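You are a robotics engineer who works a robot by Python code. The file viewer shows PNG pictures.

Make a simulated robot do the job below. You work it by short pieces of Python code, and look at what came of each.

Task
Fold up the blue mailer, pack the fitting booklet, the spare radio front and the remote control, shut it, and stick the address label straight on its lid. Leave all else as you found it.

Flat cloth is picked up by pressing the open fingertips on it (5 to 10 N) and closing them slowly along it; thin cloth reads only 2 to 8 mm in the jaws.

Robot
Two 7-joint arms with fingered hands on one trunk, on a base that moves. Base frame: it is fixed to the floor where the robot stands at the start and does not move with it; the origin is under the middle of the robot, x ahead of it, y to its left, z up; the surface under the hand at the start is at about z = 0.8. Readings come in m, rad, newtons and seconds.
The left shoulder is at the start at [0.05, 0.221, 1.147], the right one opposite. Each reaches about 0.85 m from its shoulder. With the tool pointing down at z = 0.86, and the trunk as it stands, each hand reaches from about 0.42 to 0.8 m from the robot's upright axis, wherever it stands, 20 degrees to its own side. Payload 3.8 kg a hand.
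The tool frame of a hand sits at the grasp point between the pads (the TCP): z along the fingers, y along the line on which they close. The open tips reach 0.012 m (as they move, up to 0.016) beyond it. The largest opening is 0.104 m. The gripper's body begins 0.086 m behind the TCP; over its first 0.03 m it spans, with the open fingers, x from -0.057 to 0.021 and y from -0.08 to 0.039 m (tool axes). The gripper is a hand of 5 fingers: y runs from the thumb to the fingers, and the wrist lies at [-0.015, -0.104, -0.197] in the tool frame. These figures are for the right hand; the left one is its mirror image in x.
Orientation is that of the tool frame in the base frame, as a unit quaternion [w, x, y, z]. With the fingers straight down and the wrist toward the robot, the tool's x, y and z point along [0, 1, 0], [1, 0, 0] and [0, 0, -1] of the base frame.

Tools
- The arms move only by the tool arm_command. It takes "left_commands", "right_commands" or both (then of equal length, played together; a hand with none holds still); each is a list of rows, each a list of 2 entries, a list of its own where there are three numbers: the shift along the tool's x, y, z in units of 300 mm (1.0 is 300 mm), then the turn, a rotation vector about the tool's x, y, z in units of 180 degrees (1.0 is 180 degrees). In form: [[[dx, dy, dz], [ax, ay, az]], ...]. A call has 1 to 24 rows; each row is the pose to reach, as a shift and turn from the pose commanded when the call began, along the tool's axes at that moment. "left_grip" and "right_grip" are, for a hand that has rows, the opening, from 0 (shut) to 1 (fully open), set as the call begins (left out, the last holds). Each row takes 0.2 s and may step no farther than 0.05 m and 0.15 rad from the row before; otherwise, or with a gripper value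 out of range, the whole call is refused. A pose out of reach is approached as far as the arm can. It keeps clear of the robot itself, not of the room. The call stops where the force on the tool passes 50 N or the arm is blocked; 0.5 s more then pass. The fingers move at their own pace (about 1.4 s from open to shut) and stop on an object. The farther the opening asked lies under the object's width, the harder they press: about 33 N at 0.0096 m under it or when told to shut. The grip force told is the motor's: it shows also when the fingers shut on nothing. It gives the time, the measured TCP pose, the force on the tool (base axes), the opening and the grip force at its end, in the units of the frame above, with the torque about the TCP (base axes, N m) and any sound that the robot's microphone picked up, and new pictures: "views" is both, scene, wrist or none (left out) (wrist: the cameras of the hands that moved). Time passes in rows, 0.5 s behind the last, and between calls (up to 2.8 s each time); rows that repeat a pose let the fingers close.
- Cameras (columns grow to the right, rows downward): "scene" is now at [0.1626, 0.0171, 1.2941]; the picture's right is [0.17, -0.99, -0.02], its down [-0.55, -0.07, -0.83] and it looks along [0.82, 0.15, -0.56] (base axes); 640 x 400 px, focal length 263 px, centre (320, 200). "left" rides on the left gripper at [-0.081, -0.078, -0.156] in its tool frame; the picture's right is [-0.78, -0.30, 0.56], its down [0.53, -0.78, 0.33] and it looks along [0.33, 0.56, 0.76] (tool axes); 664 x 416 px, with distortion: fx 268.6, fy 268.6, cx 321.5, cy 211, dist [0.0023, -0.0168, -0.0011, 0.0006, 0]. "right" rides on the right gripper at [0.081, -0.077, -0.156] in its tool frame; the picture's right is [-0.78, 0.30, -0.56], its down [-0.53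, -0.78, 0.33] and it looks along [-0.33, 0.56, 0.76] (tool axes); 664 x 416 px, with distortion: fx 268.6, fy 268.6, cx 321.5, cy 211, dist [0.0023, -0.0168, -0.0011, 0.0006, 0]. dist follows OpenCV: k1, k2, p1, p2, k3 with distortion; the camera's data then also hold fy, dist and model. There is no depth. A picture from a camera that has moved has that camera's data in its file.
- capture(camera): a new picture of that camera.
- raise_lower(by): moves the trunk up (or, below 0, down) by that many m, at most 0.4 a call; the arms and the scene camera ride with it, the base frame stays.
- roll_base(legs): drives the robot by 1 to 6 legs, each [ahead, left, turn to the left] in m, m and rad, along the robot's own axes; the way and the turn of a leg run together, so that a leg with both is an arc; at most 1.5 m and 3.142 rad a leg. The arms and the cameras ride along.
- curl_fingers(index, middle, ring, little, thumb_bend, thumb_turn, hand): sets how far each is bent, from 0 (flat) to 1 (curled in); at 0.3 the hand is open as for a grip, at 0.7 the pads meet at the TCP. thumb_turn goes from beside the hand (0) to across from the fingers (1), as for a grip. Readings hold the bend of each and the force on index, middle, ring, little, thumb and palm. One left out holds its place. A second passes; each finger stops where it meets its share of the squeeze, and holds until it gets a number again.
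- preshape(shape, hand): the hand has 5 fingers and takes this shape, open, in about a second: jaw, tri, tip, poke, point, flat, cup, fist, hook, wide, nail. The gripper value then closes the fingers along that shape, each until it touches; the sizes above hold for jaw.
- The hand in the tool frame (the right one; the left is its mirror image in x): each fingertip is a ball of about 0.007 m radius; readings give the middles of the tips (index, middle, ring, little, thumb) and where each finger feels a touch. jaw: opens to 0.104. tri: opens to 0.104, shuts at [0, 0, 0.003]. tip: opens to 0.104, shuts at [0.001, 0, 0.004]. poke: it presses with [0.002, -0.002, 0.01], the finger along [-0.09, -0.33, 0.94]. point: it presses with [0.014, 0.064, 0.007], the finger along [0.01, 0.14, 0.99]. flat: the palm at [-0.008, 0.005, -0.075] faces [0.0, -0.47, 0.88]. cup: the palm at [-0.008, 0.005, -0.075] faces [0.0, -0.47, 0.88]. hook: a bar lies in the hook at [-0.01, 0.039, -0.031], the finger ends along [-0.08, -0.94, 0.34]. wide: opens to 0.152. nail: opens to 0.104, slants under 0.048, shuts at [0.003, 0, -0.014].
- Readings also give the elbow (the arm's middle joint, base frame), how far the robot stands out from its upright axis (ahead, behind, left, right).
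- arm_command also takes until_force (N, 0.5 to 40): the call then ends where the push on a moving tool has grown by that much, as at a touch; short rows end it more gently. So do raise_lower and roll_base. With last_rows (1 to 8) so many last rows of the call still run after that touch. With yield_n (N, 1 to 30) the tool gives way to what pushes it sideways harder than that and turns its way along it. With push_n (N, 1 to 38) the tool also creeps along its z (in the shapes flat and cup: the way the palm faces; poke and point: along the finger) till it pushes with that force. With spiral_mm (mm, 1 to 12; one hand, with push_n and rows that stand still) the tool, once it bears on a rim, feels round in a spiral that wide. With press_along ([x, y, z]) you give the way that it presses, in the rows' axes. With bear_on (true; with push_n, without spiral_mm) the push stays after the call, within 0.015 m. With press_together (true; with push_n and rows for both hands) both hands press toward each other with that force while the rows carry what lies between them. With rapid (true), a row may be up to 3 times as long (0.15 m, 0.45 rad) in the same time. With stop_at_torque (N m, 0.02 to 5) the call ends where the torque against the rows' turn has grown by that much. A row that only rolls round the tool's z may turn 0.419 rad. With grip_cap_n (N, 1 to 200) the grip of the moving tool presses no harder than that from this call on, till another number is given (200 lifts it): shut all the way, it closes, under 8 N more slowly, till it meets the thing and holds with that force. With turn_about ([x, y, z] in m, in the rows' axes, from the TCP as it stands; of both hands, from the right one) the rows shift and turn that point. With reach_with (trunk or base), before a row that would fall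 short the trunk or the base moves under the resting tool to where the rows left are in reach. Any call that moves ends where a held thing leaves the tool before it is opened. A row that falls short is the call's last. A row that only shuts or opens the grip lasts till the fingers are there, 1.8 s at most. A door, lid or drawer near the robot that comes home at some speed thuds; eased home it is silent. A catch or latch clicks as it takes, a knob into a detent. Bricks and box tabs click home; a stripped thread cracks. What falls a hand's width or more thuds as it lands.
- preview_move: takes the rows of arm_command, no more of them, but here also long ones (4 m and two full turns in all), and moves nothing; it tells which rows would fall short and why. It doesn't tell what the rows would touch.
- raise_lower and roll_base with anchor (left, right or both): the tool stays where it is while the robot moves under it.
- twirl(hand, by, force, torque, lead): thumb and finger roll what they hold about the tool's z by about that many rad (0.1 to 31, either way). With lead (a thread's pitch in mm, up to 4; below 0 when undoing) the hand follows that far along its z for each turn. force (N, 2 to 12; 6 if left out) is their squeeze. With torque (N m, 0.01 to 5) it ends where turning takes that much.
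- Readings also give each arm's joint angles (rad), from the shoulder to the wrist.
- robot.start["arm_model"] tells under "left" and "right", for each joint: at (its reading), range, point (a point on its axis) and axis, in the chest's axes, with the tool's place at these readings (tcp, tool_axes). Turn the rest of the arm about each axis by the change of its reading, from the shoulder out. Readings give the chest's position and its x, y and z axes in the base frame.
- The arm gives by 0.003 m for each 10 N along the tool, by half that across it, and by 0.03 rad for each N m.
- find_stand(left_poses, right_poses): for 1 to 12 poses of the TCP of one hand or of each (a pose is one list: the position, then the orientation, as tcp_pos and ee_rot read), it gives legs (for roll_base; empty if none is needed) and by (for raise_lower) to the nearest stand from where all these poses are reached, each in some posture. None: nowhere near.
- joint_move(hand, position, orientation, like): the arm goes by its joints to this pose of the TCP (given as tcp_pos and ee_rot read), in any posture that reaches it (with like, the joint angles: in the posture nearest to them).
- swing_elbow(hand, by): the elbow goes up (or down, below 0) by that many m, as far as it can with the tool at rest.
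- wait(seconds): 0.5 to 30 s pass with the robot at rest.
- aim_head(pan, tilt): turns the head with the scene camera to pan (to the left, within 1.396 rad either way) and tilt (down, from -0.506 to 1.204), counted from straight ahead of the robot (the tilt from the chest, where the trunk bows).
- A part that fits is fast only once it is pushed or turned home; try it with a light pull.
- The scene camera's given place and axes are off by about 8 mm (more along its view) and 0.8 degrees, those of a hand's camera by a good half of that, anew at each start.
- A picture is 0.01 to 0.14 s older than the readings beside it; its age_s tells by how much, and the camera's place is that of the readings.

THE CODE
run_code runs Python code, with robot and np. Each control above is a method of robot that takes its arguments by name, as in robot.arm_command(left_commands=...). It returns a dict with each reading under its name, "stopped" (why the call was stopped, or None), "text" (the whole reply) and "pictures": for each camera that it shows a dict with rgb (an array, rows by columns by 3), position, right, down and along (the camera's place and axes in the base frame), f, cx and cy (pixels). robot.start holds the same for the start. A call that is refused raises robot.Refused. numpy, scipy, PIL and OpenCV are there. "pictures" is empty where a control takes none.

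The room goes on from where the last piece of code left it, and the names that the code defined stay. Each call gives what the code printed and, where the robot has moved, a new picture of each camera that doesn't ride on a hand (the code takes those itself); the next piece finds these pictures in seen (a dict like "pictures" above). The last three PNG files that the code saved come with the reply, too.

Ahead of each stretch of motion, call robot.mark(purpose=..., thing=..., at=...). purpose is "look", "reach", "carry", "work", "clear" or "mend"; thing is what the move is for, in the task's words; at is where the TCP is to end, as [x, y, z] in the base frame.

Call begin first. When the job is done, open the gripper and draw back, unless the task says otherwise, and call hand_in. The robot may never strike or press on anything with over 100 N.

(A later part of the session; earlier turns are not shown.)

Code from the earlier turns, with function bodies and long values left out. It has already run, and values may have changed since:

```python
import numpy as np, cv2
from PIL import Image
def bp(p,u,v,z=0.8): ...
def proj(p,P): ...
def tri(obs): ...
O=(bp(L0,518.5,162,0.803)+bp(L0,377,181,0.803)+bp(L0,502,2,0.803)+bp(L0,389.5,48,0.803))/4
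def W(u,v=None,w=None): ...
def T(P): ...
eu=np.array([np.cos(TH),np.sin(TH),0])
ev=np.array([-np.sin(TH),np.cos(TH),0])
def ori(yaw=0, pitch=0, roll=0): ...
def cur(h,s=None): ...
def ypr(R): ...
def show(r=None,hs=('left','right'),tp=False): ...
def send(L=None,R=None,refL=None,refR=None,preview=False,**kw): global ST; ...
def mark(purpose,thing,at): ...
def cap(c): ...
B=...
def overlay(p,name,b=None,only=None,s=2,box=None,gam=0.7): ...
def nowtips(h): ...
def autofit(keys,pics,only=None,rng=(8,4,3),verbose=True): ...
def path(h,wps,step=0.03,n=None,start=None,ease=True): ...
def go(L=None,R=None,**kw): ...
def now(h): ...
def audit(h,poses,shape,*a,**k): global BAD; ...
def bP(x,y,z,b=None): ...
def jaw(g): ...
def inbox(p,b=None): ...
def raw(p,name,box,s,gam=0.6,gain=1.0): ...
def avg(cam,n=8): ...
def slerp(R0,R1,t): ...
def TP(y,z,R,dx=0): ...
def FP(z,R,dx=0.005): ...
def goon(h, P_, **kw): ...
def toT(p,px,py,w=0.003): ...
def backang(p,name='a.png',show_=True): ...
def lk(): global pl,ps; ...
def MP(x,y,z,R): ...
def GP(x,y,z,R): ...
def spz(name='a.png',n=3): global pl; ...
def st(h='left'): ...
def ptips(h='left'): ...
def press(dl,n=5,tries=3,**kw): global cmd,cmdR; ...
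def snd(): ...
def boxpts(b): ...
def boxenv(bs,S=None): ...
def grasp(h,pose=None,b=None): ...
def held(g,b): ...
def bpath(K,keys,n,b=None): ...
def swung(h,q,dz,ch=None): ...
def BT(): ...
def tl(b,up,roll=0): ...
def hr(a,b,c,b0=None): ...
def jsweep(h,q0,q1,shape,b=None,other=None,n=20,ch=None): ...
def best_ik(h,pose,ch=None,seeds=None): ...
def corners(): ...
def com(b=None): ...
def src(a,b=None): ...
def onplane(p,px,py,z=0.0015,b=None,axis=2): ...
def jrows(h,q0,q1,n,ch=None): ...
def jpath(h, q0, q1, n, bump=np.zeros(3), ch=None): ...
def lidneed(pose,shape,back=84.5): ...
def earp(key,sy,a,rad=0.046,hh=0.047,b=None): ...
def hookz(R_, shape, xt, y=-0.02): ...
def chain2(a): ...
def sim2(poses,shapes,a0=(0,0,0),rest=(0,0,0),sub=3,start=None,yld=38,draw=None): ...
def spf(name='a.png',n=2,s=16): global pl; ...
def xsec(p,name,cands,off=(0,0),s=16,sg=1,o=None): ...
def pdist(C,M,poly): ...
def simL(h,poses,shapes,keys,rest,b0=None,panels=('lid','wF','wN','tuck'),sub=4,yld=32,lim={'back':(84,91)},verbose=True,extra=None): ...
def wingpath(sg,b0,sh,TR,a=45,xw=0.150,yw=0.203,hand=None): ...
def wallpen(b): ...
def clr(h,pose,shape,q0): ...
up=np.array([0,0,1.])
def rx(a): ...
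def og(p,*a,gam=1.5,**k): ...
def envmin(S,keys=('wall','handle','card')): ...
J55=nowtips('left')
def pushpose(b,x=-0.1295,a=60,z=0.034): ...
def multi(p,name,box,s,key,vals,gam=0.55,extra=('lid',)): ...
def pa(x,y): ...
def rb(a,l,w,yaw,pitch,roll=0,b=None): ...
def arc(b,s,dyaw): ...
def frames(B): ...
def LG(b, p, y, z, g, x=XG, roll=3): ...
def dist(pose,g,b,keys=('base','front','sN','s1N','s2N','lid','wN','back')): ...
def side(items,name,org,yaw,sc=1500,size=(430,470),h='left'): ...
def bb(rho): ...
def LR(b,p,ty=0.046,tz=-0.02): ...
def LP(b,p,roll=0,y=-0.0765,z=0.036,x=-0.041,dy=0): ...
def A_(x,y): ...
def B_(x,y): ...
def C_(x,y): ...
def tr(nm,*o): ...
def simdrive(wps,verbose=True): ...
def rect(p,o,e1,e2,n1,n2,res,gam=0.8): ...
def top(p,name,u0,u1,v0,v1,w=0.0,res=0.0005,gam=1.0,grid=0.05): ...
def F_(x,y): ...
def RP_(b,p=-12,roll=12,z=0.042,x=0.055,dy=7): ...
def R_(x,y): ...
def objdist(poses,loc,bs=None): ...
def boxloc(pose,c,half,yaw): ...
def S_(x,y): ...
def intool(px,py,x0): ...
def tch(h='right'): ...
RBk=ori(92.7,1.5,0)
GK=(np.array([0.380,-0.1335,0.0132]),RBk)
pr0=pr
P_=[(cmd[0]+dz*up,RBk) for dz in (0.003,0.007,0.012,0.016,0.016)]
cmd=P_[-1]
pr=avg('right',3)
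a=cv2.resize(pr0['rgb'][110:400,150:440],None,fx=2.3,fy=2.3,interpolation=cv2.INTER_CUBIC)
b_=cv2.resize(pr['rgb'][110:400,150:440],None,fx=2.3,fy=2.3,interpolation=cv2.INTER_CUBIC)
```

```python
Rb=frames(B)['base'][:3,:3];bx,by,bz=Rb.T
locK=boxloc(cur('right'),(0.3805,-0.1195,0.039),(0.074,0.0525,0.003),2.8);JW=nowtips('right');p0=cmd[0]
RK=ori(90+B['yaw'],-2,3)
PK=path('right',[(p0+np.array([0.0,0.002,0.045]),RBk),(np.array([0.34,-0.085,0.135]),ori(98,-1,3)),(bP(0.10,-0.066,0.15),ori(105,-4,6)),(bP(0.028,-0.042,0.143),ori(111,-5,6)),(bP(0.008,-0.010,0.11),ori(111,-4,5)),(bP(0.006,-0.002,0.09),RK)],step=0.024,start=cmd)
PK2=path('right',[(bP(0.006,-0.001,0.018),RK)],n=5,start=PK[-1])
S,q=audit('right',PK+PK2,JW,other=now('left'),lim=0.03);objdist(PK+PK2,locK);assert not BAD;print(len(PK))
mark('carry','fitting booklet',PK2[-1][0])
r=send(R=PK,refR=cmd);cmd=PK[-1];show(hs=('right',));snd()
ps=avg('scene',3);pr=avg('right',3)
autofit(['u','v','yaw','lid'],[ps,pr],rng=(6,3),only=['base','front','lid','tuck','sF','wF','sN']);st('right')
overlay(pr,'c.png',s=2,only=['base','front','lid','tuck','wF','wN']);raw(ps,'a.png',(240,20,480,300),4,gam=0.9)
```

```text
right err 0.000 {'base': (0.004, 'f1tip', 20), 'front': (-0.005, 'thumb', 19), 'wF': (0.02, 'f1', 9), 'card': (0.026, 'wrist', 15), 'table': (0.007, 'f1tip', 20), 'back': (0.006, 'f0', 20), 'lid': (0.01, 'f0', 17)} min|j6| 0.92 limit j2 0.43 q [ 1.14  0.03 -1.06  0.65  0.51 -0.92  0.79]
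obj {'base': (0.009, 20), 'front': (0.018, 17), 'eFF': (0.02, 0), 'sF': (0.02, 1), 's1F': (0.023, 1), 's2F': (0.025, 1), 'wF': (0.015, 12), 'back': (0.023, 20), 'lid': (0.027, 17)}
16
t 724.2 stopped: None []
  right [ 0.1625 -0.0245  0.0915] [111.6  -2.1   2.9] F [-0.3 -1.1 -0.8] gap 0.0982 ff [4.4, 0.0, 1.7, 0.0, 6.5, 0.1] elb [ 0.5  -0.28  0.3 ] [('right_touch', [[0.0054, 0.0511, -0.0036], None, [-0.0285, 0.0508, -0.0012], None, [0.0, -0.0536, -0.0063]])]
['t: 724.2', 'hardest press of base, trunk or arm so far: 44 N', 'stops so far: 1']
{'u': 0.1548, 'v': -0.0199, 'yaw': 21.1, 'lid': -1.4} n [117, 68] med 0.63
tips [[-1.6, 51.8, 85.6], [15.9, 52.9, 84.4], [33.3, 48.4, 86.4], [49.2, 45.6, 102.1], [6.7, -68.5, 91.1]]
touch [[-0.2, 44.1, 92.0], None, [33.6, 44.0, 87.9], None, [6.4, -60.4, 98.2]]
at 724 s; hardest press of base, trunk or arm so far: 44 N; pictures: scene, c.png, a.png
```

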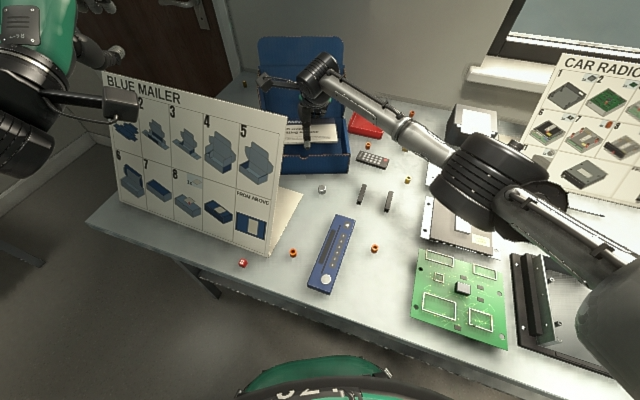

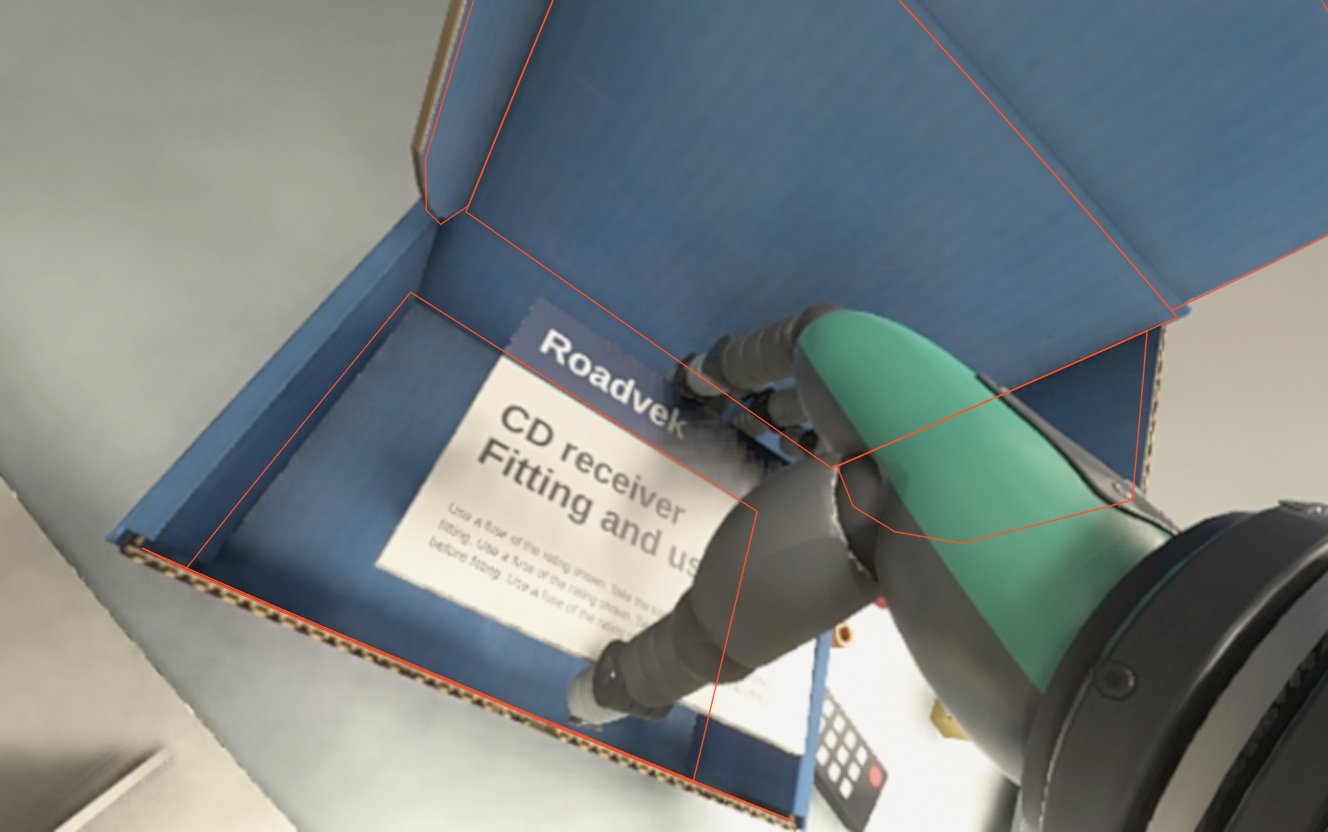

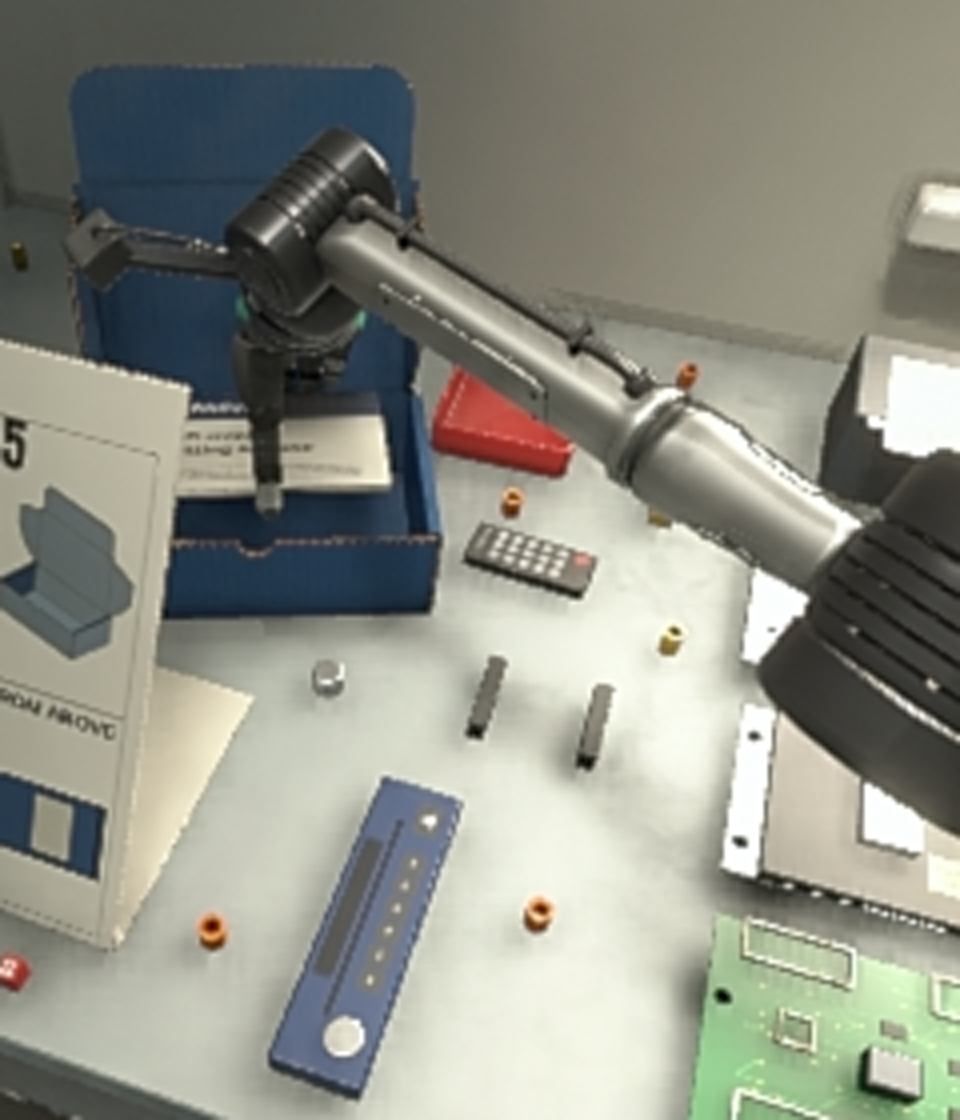

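```python
Rb=frames(B)['base'][:3,:3];bx,by,bz=Rb.T;print(inbox(cur('right')[0]))
RK=ori(90+B['yaw'],0,2);tg=(bP(0.004,0.0,0.0165),RK)
PK2=path('right',[(bP(0.005,-0.0005,0.078),RK),tg],n=6,start=cmd)
r=send(R=PK2,refR=cmd);cmd=tg;show(hs=('right',));st('right');snd()
pr=avg('right',2);overlay(pr,'c.png',s=2,only=['base','front'])
```

```text
[ 0.00555025 -0.00707057  0.09      ]
t 725.8 stopped: None []
  right [ 0.1585 -0.0202  0.0191] [111.2   0.2   2.1] F [ 0.3  0.5 -1.2] gap 0.098 ff [5.1, 0.2, 1.2, 0.0, 6.6, 0.1] elb [ 0.48 -0.3   0.28] [('right_touch', [[0.0073, 0.0509, -0.003], None, [-0.0284, 0.0518, -0.0001], None, [0.0007, -0.0542, -0.0062]])]
tips [[-3.2, 57.5, 15.4], [13.7, 57.3, 13.8], [32.1, 55.7, 16.0], [47.3, 50.2, 32.4], [4.0, -63.0, 16.3]]
touch [[-3.9, 49.3, 21.0], None, [31.7, 50.3, 16.8], None, [3.0, -55.8, 23.7]]
['t: 725.8', 'hardest press of base, trunk or arm so far: 44 N', 'stops so far: 1']
at 726 s; hardest press of base, trunk or arm so far: 44 N; pictures: scene, c.png
```

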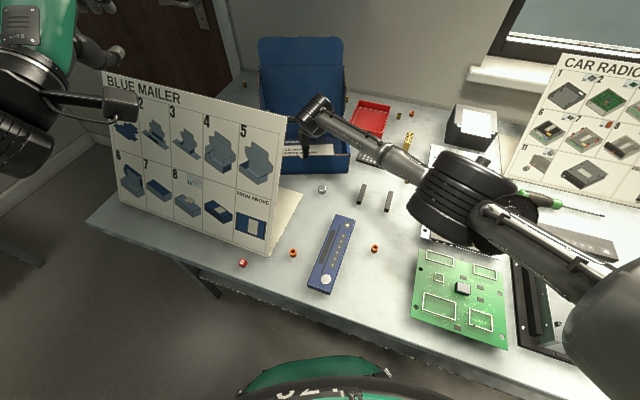

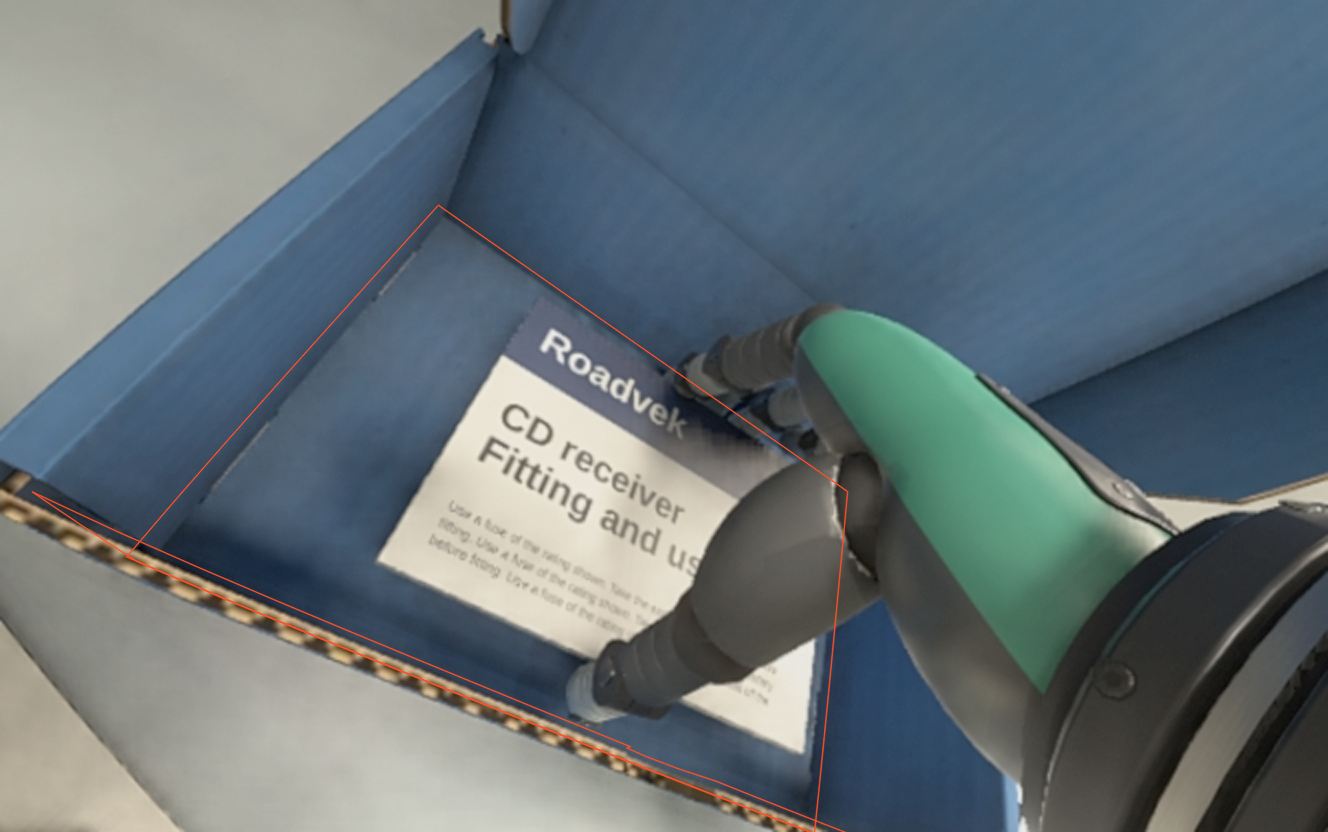

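```python
RF=np.array([0.3245,-0.291,0.0125]);RRf=ori(178.4,0,2)
r=send(R=[(tg[0]-0.004*up,RK)],refR=cmd);cmd=(tg[0]-0.004*up,RK)
mark('clear','fitting booklet',cmd[0]+0.03*up)
r=send(R=[cmd,cmd,(cmd[0]+0.006*up,RK),(cmd[0]+0.02*up,RK)],refR=cmd,right_grip=0.70,grip_cap_n=40);cmd=(cmd[0]+0.02*up,RK);show(hs=('right',));snd()
pr=avg('right',2);overlay(pr,'c.png',s=2,only=['base','front'])
PO=path('right',[(bP(0.006,-0.002,0.09),ori(111,-3,4)),(bP(0.035,-0.035,0.135),ori(111,-6,7)),(bP(0.11,-0.065,0.145),ori(114,-5,7)),(np.array([0.335,-0.17,0.125]),ori(145,-2,4)),(RF+np.array([0,0.006,0.07]),ori(175,0,2)),(RF+0.05*up,RRf)],step=0.04,start=cmd)
print(len(PO));S,q=audit('right',PO+[(RF,RRf)],jaw(0.67),other=now('left'),lim=0.03);send(R=PO,refR=cmd,preview=True)
```

```text
t 728.0 stopped: None []
  right [ 0.1584 -0.0188  0.0354] [111.2   0.2   2.1] F [0.  0.4 0.3] gap 0.1075 ff [0.1, 0.0, 0.1, 0.0, 0.1, 0.0] elb [ 0.48 -0.3   0.28] []
['t: 728.0', 'hardest press of base, trunk or arm so far: 44 N', 'stops so far: 1']
15
right err 0.000 {'front': (0.012, 'thumb', 0), 'back': (0.019, 'f0', 0), 'lid': (0.017, 'f0', 0), 'wF': (0.012, 'f3', 3), 'card': (0.034, 'wrist', 1), 'table': (0.001, 'f1tip', 15), 'post': (0.026, 'f0', 15)} min|j6| 0.89 limit j4 0.33 q [ 0.56  0.89 -1.02  2.05  0.97 -0.89 -0.13]
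every row is in reach
right fingertips at the last pose, as now bent (base frame): [[0.768, -0.392, 0.861], [0.776, -0.377, 0.861], [0.786, -0.363, 0.863], [0.797, -0.352, 0.88], [0.874, -0.452, 0.862]]
at 728 s; hardest press of base, trunk or arm so far: 44 N; pictures: scene, c.png
```

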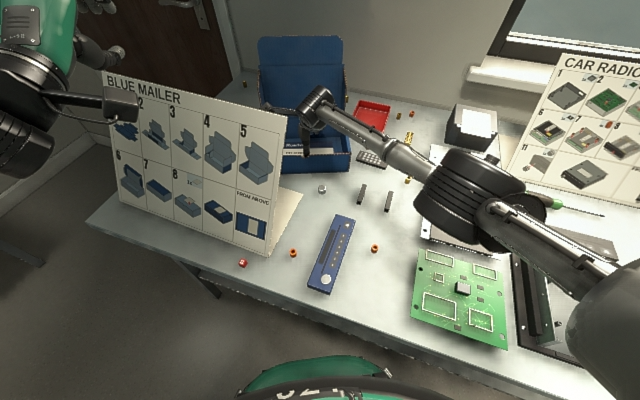

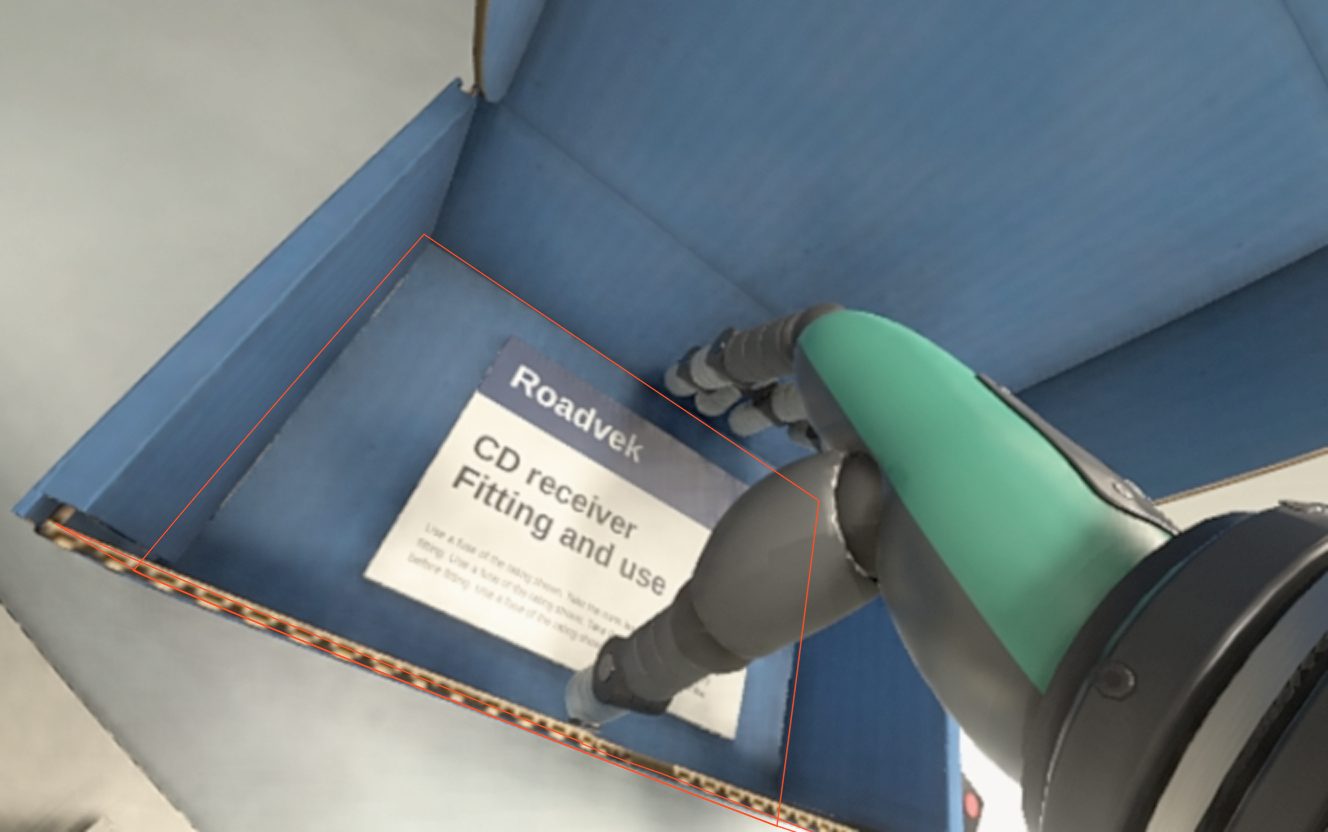

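```python
import time, inspect
print(len(PO)); 
for p in PO: print(np.round(p[0],3), np.round(ypr(p[1]),1))
print(B)
```

```text
15
[ 0.159 -0.019  0.059] [111.1  -1.2   2.8]
[ 0.162 -0.02   0.094] [111.   -3.2   4.2]
[ 0.183 -0.035  0.127] [111.  -5.   6.]
[ 0.216 -0.04   0.14 ] [111.6  -5.8   7. ]
[ 0.259 -0.041  0.145] [113.   -5.3   7. ]
[ 0.287 -0.043  0.146] [116.3  -4.7   6.8]
[ 0.306 -0.063  0.144] [123.6  -3.9   6.3]
[ 0.321 -0.098  0.138] [130.9  -3.2   5.6]
[ 0.332 -0.138  0.132] [138.2  -2.5   4.8]
[ 0.335 -0.172  0.125] [145.5  -2.    4. ]
[ 0.333 -0.203  0.118] [152.8  -1.4   3.6]
[ 0.33  -0.235  0.11 ] [160.1  -0.9   3.1]
[ 0.326 -0.264  0.099] [167.3  -0.4   2.6]
[ 0.325 -0.284  0.083] [174.6  -0.    2. ]
[ 0.324 -0.291  0.063] [178.4  -0.    2. ]
{'u': 0.15480534948006744, 'v': -0.019923306528094056, 'yaw': 21.115825516808226, 'front': 89, 'back': 86, 'lid': -1.4087299759838146, 'tuck': -0.5201641056230591, 'eFN': 95, 'eFF': 90, 'eBN': 88, 'eBF': 90, 'sN': 90, 's1N': 88, 's2N': 92, 'sF': 90, 's1F': 87, 's2F': 93, 'wN': 90, 'wF': 89, 'w': 0, 'tx': 0, 'ty': 0, 'rho': 0}
at 728 s; hardest press of base, trunk or arm so far: 44 N; pictures: none, as the robot has not moved
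```

```python
mark('reach','spare radio front',RF)
r=send(R=PO,refR=cmd,right_grip=0.46,views='both'); cmd=PO[-1]
show(); print(r['stopped'])
pr=r['pictures']['right']; ps=r['pictures']['scene']
raw(pr,'a.png'); raw(ps,'b.png')
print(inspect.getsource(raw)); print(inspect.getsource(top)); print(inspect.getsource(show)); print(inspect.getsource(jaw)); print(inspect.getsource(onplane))
```

```text
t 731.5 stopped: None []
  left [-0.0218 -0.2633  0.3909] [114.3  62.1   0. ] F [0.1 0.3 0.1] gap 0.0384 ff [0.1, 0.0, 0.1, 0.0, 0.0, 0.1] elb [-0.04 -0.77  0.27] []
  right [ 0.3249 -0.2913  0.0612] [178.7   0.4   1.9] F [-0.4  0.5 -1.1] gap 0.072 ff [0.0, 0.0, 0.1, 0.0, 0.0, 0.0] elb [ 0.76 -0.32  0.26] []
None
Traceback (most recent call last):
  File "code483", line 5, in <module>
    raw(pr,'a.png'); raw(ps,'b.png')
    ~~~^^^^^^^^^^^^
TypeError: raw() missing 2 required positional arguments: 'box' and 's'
at 732 s; hardest press of base, trunk or arm so far: 44 N; pictures: scene
```

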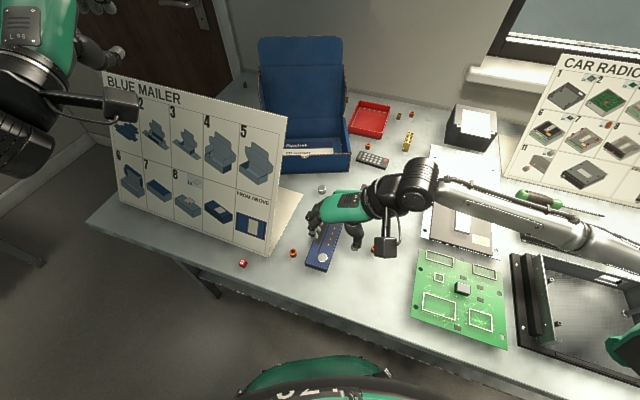

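```python
Image.fromarray(pr['rgb']).resize((1328,832),Image.LANCZOS).save('a.png')
print(nowtips('right') if callable(nowtips) else nowtips)
```

```text
[[ 0.0065  0.0429  0.0045]
 [-0.0111  0.0421  0.0038]
 [-0.0288  0.0434 -0.0001]
 [-0.0425  0.0445 -0.0134]
 [-0.0002 -0.0418  0.0039]]
at 732 s; hardest press of base, trunk or arm so far: 44 N; pictures: a.png
```

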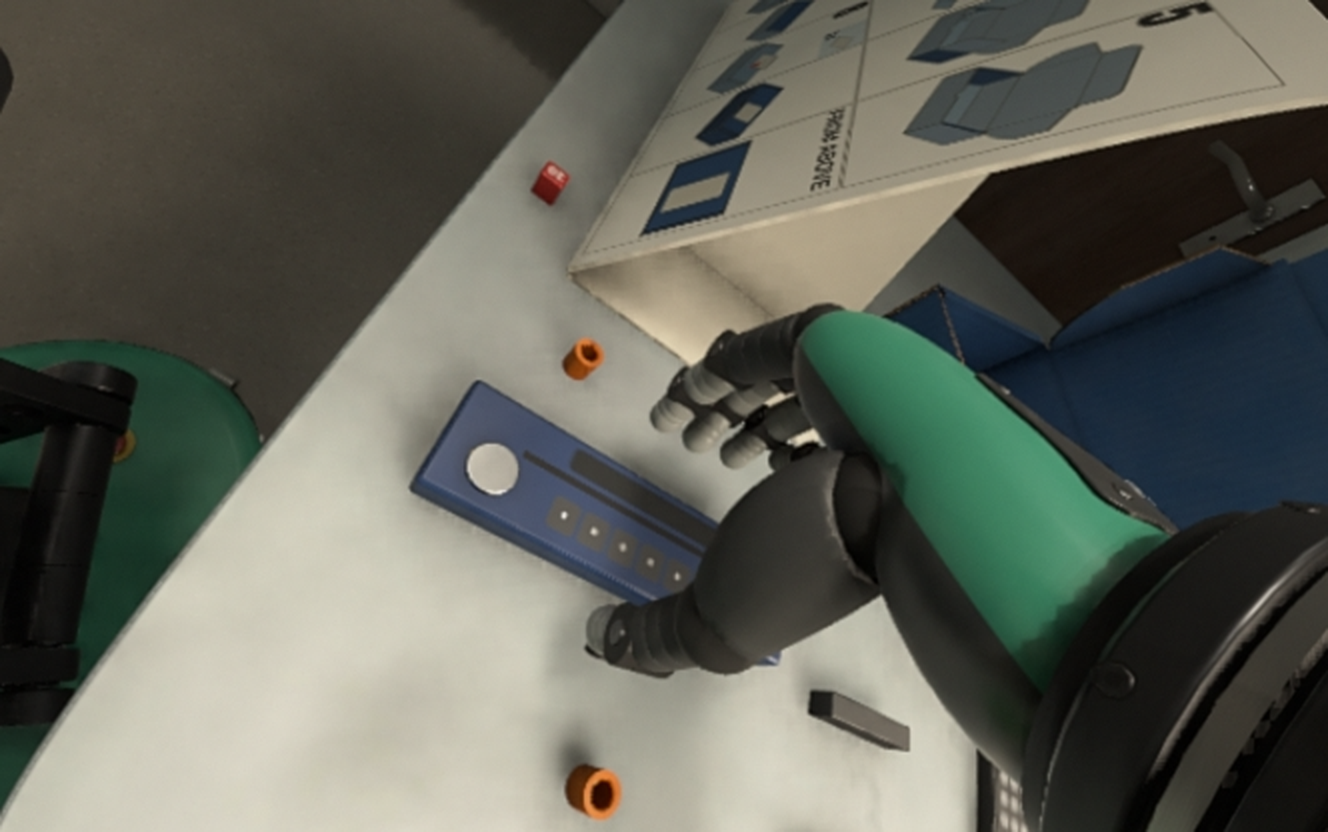

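```python
pr=avg('right',4)
top(pr,'a.png',0.2,0.45,-0.42,-0.15,w=0.017,res=0.0003)
for q in [(478,381),(412,484),(782,655)]: print(toT(pr,q[0]/2-0.25,q[1]/2-0.25,0.017).round(4))
print(J55 if 'J55' in globals() else None)
```

```text
[ 0.2897 -0.3632  0.017 ]
[ 0.3404 -0.365   0.017 ]
[ 0.3363 -0.1809  0.017 ]
[[ 0.0061  0.0358  0.0044]
 [-0.0107  0.0354  0.004 ]
 [-0.028   0.0361  0.0012]
 [-0.0418  0.0378 -0.012 ]
 [ 0.0007 -0.037   0.0023]]
at 732 s; hardest press of base, trunk or arm so far: 44 N; pictures: a.png
```

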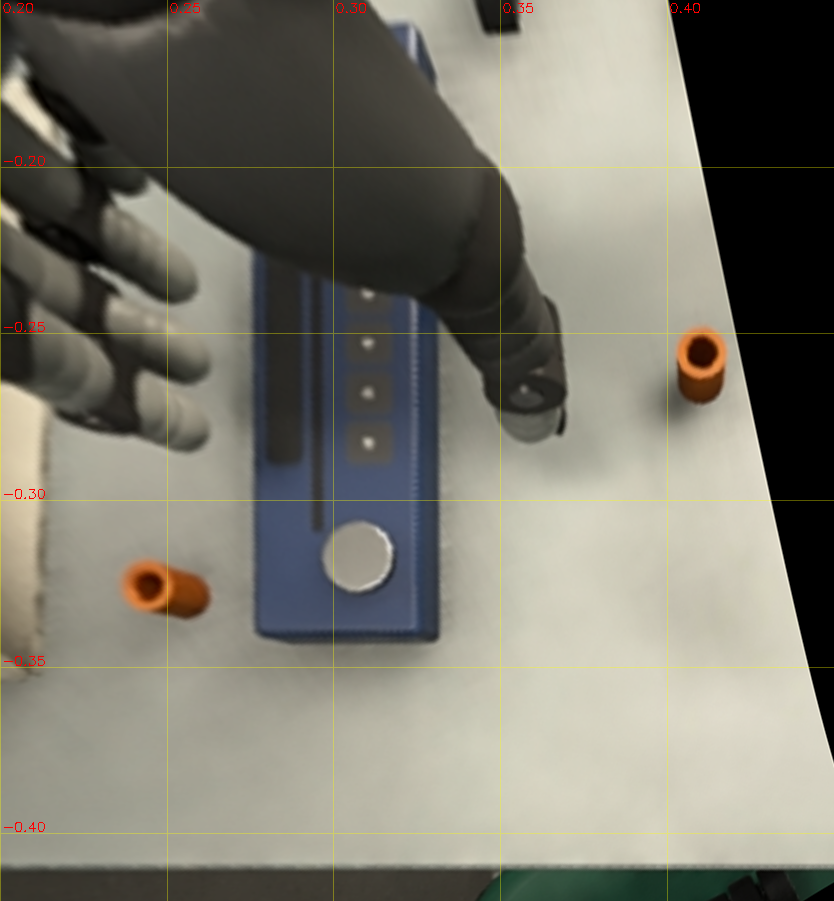

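```python
print(up,O,eu,ev)
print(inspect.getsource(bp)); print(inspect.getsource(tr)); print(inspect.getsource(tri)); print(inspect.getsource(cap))
print(T(pr['position']), T(r['pictures']['right']['position']))
print(proj(pr,W((0.2897,-0.3632,0.017))), proj(pr,W((0.277,-0.34,0.017))))
Image.fromarray(pr['rgb']).resize((1328,832),Image.LANCZOS).save('a.png')
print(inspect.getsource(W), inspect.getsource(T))
```

```text
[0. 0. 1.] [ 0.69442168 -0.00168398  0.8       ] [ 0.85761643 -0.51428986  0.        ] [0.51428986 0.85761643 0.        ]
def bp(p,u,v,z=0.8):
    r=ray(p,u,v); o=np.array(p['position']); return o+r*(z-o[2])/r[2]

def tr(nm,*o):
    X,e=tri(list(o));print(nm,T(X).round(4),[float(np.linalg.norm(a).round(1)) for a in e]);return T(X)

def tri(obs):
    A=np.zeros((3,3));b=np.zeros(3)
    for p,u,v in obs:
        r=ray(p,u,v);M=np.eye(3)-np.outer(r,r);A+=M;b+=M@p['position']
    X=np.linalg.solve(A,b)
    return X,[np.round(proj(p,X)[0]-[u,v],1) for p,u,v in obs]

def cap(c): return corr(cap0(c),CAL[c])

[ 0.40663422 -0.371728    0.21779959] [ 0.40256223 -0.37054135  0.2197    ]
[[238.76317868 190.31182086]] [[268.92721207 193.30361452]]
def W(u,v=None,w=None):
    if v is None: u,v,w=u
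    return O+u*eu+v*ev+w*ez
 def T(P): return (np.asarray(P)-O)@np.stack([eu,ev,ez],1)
at 732 s; hardest press of base, trunk or arm so far: 44 N; pictures: a.png
```

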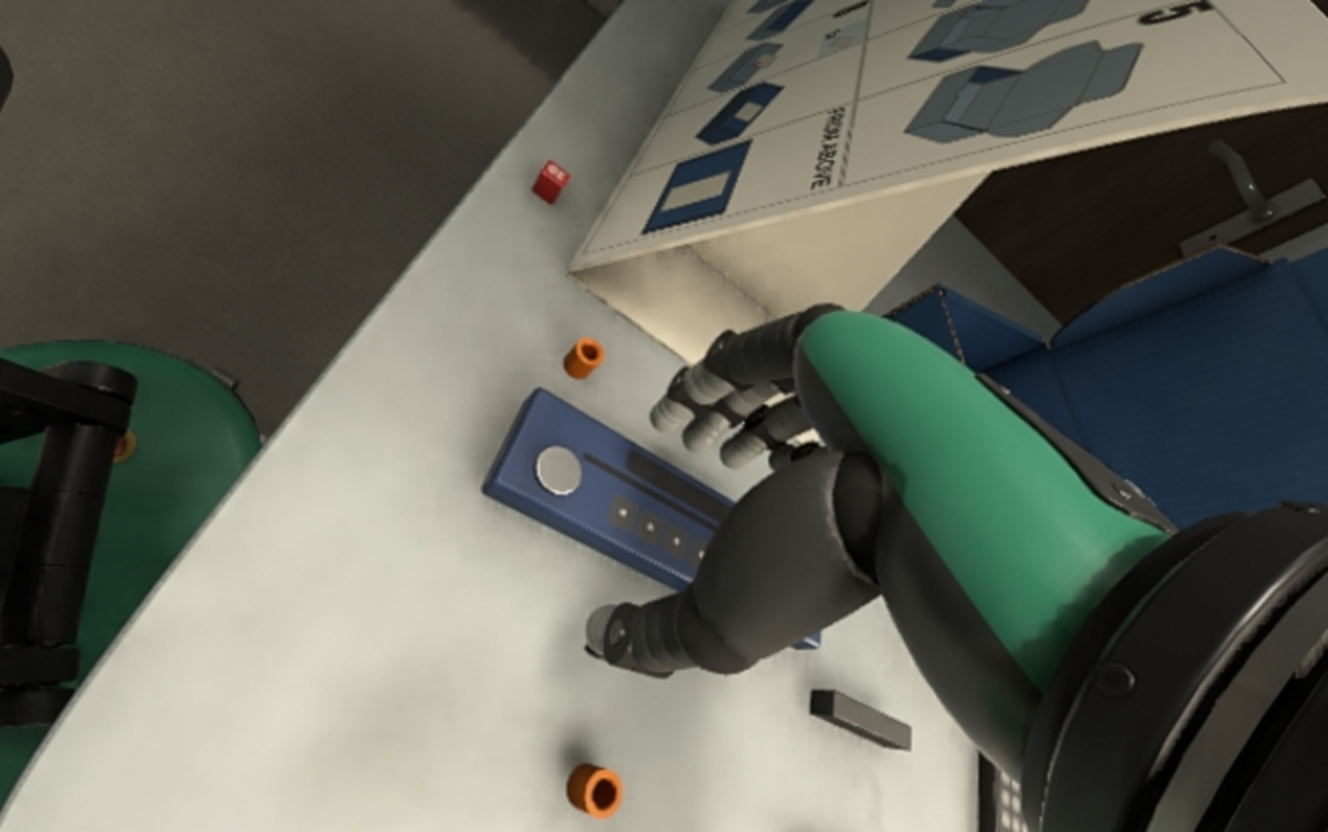

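```python
pr2=avg('right',4); ps2=avg('scene',4)
top(pr2,'a.png',0.2,0.45,-0.42,-0.1,w=0.017,res=0.0004)
raw(ps2,'b.png',(220,20,480,300),4)
d=np.abs(pr2['rgb'].astype(int)-pr['rgb']).max(2); print((d>40).sum())
raw(ps,'c.png',(220,20,480,300),4)
```

```text
0
at 732 s; hardest press of base, trunk or arm so far: 44 N; pictures: a.png, b.png, c.png
```

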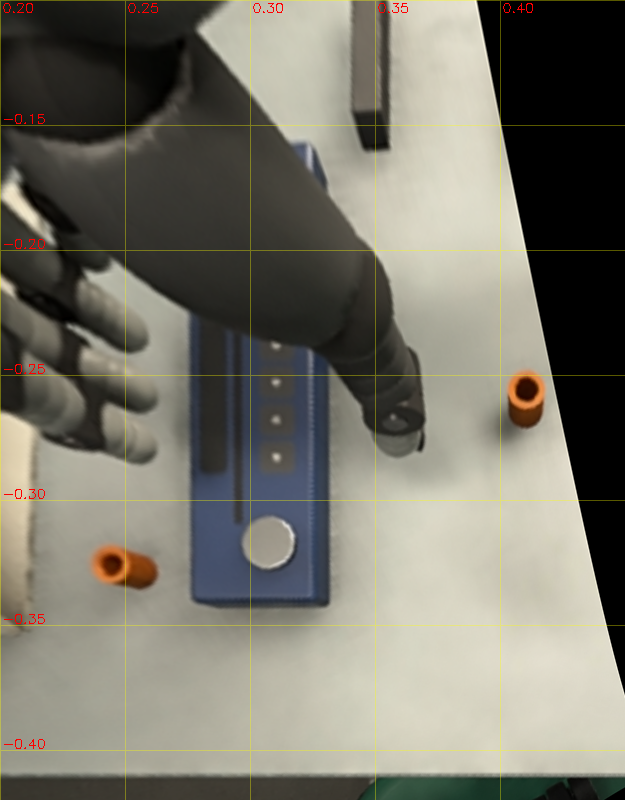

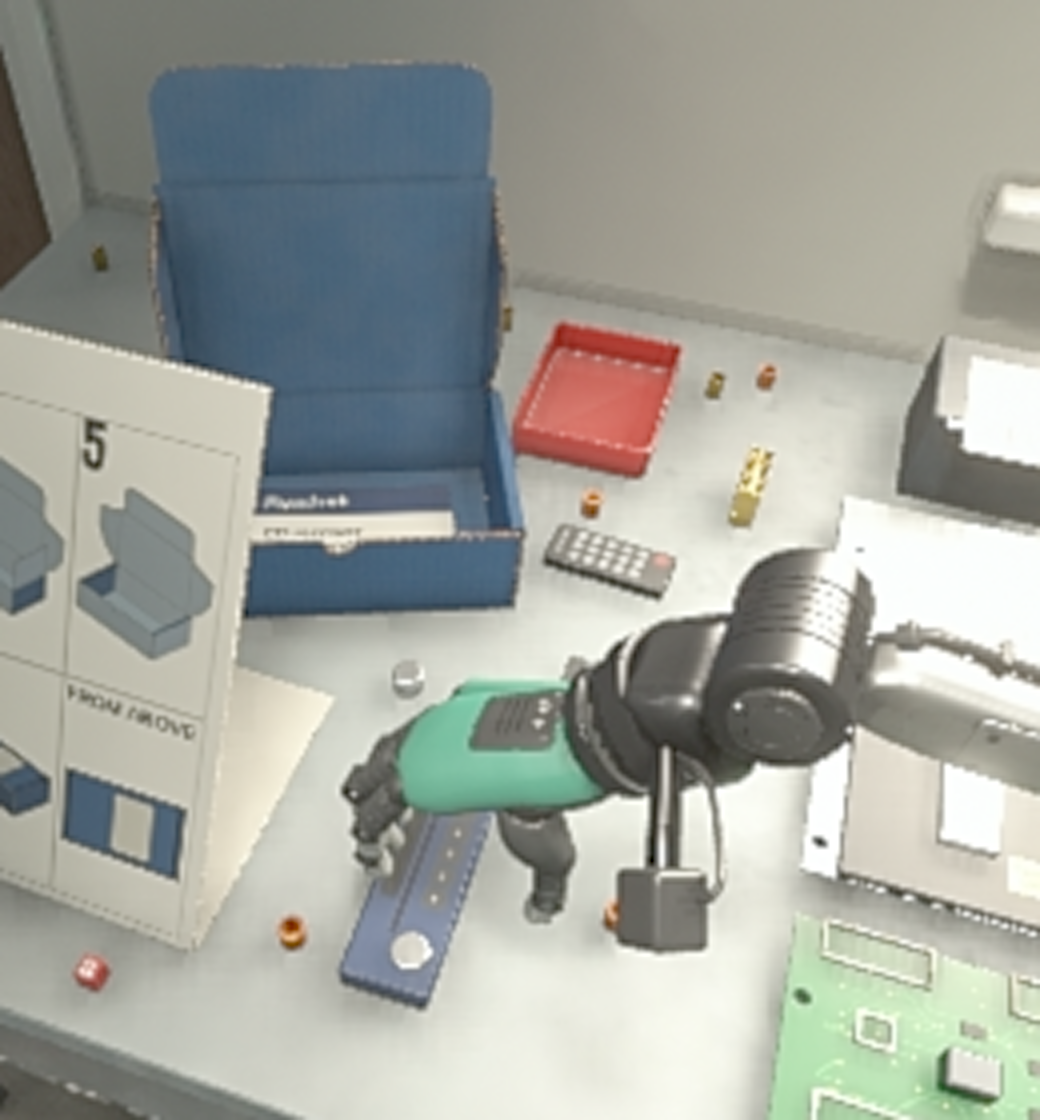

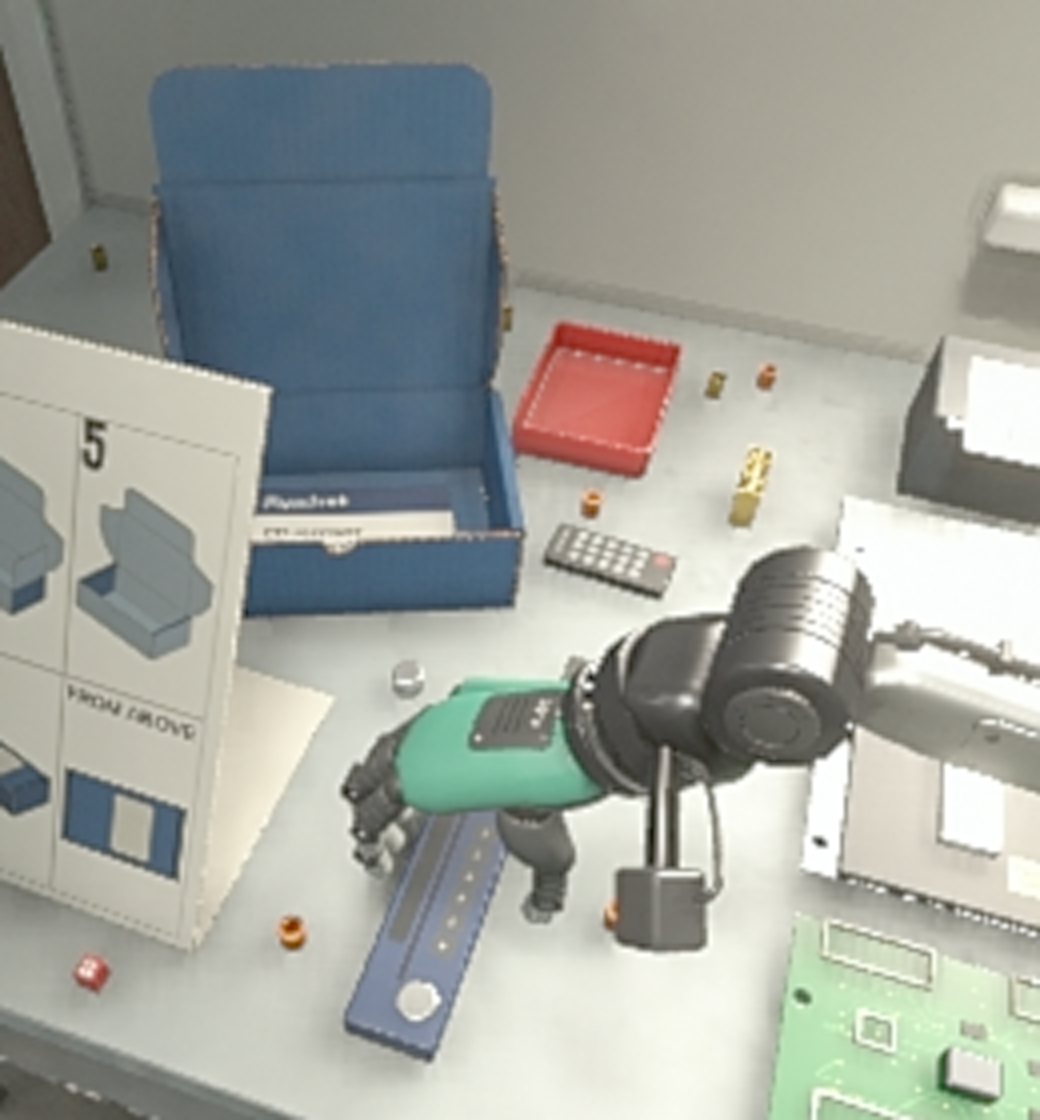

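```python
RF=np.array([0.3007,-0.2485,0.0125]);RRf=ori(180,0,2)
PG=path('right',[(np.array([0.306,-0.258,0.047]),ori(179.6,0,2)),(RF+[0,0,0.015],RRf),(RF,RRf)],step=0.018,start=cmd)
print(len(PG),[p[0].round(3).tolist() for p in PG])
JW=nowtips('right')
S,q=audit('right',PG,JW,bs=B)
locRF=boxloc((RF,RRf),(0.3007,-0.2485,0.0085),(0.0245,0.091,0.0085),0)
yR=-0.026
wps=[(RF+[0,0,0.02],RRf),(np.array([0.315,-0.235,0.075]),ori(175,-1,3)),(np.array([0.345,-0.15,0.125]),ori(150,-3,5)),(np.array([0.335,-0.075,0.138]),ori(125,-5,6)),(bP(0.10,-0.066,0.145),ori(113,-5,6)),(bP(0.028,-0.046,0.135),ori(111,-4,4)),(bP(0.003,yR-0.006,0.105),ori(111,-1,2)),(bP(0.0,yR,0.075),ori(111,0,2))]
PC1=path('right',wps,step=0.035,start=(RF,RRf))
print(len(PC1))
JG=jaw(0.45)
S,q2=audit('right',PC1,JG,bs=B,q0=q)
objdist(PC1,locRF)
PD=path('right',[(bP(0,yR,0.05),ori(111,0,2)),(bP(0,yR,0.017),ori(111,0,2))],step=0.02,start=PC1[-1])
S,q3=audit('right',PD,JW,bs=B,q0=q2); objdist(PD,locRF)
```

```text
6 [[0.319, -0.282, 0.061], [0.312, -0.269, 0.056], [0.307, -0.259, 0.048], [0.302, -0.251, 0.036], [0.301, -0.248, 0.022], [0.301, -0.248, 0.012]]
right err 0.000 {'table': (0.0, 'thumbtip', 5), 'post': (0.04, 'thumb', 5)} min|j6| 0.90 limit j4 0.40 q [ 0.69  0.8  -1.05  1.87  1.11 -0.9  -0.26]
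17
right err 0.000 {'card': (-0.004, 'wrist', 15), 'front': (0.011, 'thumbtip', 16)} min|j6| 0.94 limit j4 0.51 q [ 1.13  0.17 -1.09  1.02  0.47 -1.14  0.92]
obj {'s1N': (0.019, 16), 'eFF': (0.021, 16), 'eBF': (0.024, 16), 'sF': (0.023, 16), 's1F': (0.019, 16), 's2F': (0.017, 16), 'post': (0.025, 0), 'front': (0.023, 15), 'eFN': (0.016, 16), 's2N': (0.017, 16), 'eBN': (0.026, 16), 'sN': (0.023, 16)}
right err 0.000 {'base': (0.003, 'thumbtip', 3), 'front': (-0.01, 'thumb', 2), 'card': (0.007, 'wrist', 0), 'table': (0.006, 'thumbtip', 3)} min|j6| 1.00 limit j2 0.52 q [ 1.08  0.12 -1.12  0.87  0.43 -1.    0.94]
obj {'base': (0.002, 3), 'front': (0.022, 1), 'eFN': (0.015, 0), 'eBN': (0.024, 2), 'sN': (0.023, 0), 's1N': (0.018, 0), 's2N': (0.017, 0), 'eFF': (0.021, 0), 'eBF': (0.022, 1), 'sF': (0.023, 0), 's1F': (0.018, 0), 's2F': (0.017, 0)}
at 732 s; hardest press of base, trunk or arm so far: 44 N; pictures: none, as the robot has not moved
```

```python
RF=np.array([0.3007,-0.2485,0.0137]);RRf=ori(180,-3,2)
PG=path('right',[(np.array([0.306,-0.258,0.047]),ori(179.6,-2,2)),(RF+[0,0,0.015],RRf),(RF,RRf)],step=0.018,start=cmd)
S,q=audit('right',PG,JW,bs=B)
locRF=boxloc((RF,RRf),(0.3007,-0.2485,0.0085),(0.0245,0.091,0.0085),0)
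yR=-0.020
wps=[(RF+[0,0,0.02],RRf),(np.array([0.315,-0.235,0.075]),ori(175,-3,3)),(np.array([0.345,-0.15,0.125]),ori(150,-4,5)),(np.array([0.335,-0.075,0.138]),ori(125,-5,6)),(bP(0.10,-0.060,0.14),ori(113,-6,6)),(bP(0.03,-0.034,0.128),ori(111,-6,4)),(bP(0.005,yR+0.002,0.10),ori(111,-6,2.5)),(bP(0.002,yR+0.002,0.075),ori(111,-5,2))]
PC1=path('right',wps,step=0.035,start=(RF,RRf))
print(len(PC1))
JG=jaw(0.45)
S,q2=audit('right',PC1,JG,bs=B,q0=q)
objdist(PC1,locRF)
PD=path('right',[(bP(0.002,yR+0.001,0.05),ori(111,-4.5,2)),(bP(0.002,yR,0.019),ori(111,-4,2))],step=0.02,start=PC1[-1])
S,q3=audit('right',PD,jaw(0.55),bs=B,q0=q2); objdist(PD,locRF)
print(jaw(0.55))
```

```text
right err 0.000 {'table': (0.0, 'f0tip', 5), 'post': (0.042, 'thumb', 5)} min|j6| 0.97 limit j4 0.41 q [ 0.72  0.78 -1.06  1.86  1.09 -0.97 -0.23]
17
right err 0.000 {'card': (0.021, 'wrist', 16)} min|j6| 1.00 limit j2 0.50 q [ 1.19  0.1  -1.06  0.85  0.57 -1.14  0.81]
obj {'s1N': (0.02, 16), 'eFF': (0.019, 16), 'eBF': (0.019, 16), 'sF': (0.021, 15), 's1F': (0.016, 15), 's2F': (0.015, 16), 'post': (0.025, 0), 'eFN': (0.018, 16), 'eBN': (0.026, 16), 'sN': (0.025, 16), 's2N': (0.019, 16)}
right err 0.000 {'base': (0.004, 'f1tip', 3), 'front': (-0.007, 'thenar', 3), 'card': (0.022, 'wrist', 0), 'table': (0.007, 'f1tip', 3)} min|j6| 1.00 limit j2 0.46 q [ 1.13  0.06 -1.1   0.73  0.52 -1.    0.83]
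obj {'base': (0.002, 3), 'front': (0.028, 2), 'eFN': (0.017, 0), 'eBN': (0.026, 0), 'sN': (0.025, 0), 's1N': (0.02, 0), 's2N': (0.019, 0), 'eFF': (0.019, 0), 'eBF': (0.019, 0), 'sF': (0.021, 0), 's1F': (0.016, 0), 's2F': (0.015, 0)}
[[ 0.006     0.035825  0.00345 ]
 [-0.011     0.035825  0.004   ]
 [-0.02755   0.036375  0.      ]
 [-0.04255   0.03585  -0.01585 ]
 [ 0.       -0.036825  0.00245 ]]
at 732 s; hardest press of base, trunk or arm so far: 44 N; pictures: none, as the robot has not moved
```

```python
mark('reach','spare radio front',RF)
r=send(R=PG,refR=cmd,views='wrist'); cmd=PG[-1]
show(hs=('right',),tp=True)
pr=cap('right'); top(pr,'a.png',0.2,0.45,-0.42,-0.1,w=0.017,res=0.0004)
Image.fromarray(pr['rgb']).resize((1328,832),Image.LANCZOS).save('b.png')
```

```text
t 733.3 stopped: None []
  right [ 0.2993 -0.2496  0.0134] [180.   -2.8   1.8] F [-0.3  0.9  1.4] gap 0.0717 ff [0.0, 1.0, 0.1, 0.0, 0.0, 0.0] elb [ 0.71 -0.31  0.24] [('right_touch', [None, [-0.0148, 0.0415, 0.0117], None, None, None])]
   tips [[0.2566, -0.2563, 0.007], [0.2579, -0.2385, 0.007], [0.2559, -0.2209, 0.0105], [0.2542, -0.2068, 0.0233], [0.3412, -0.2495, 0.0115]] bend [0.43, 0.44, 0.43, 0.43, 0.42, 0.99]
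at 733 s; hardest press of base, trunk or arm so far: 44 N; pictures: scene, a.png, b.png
```

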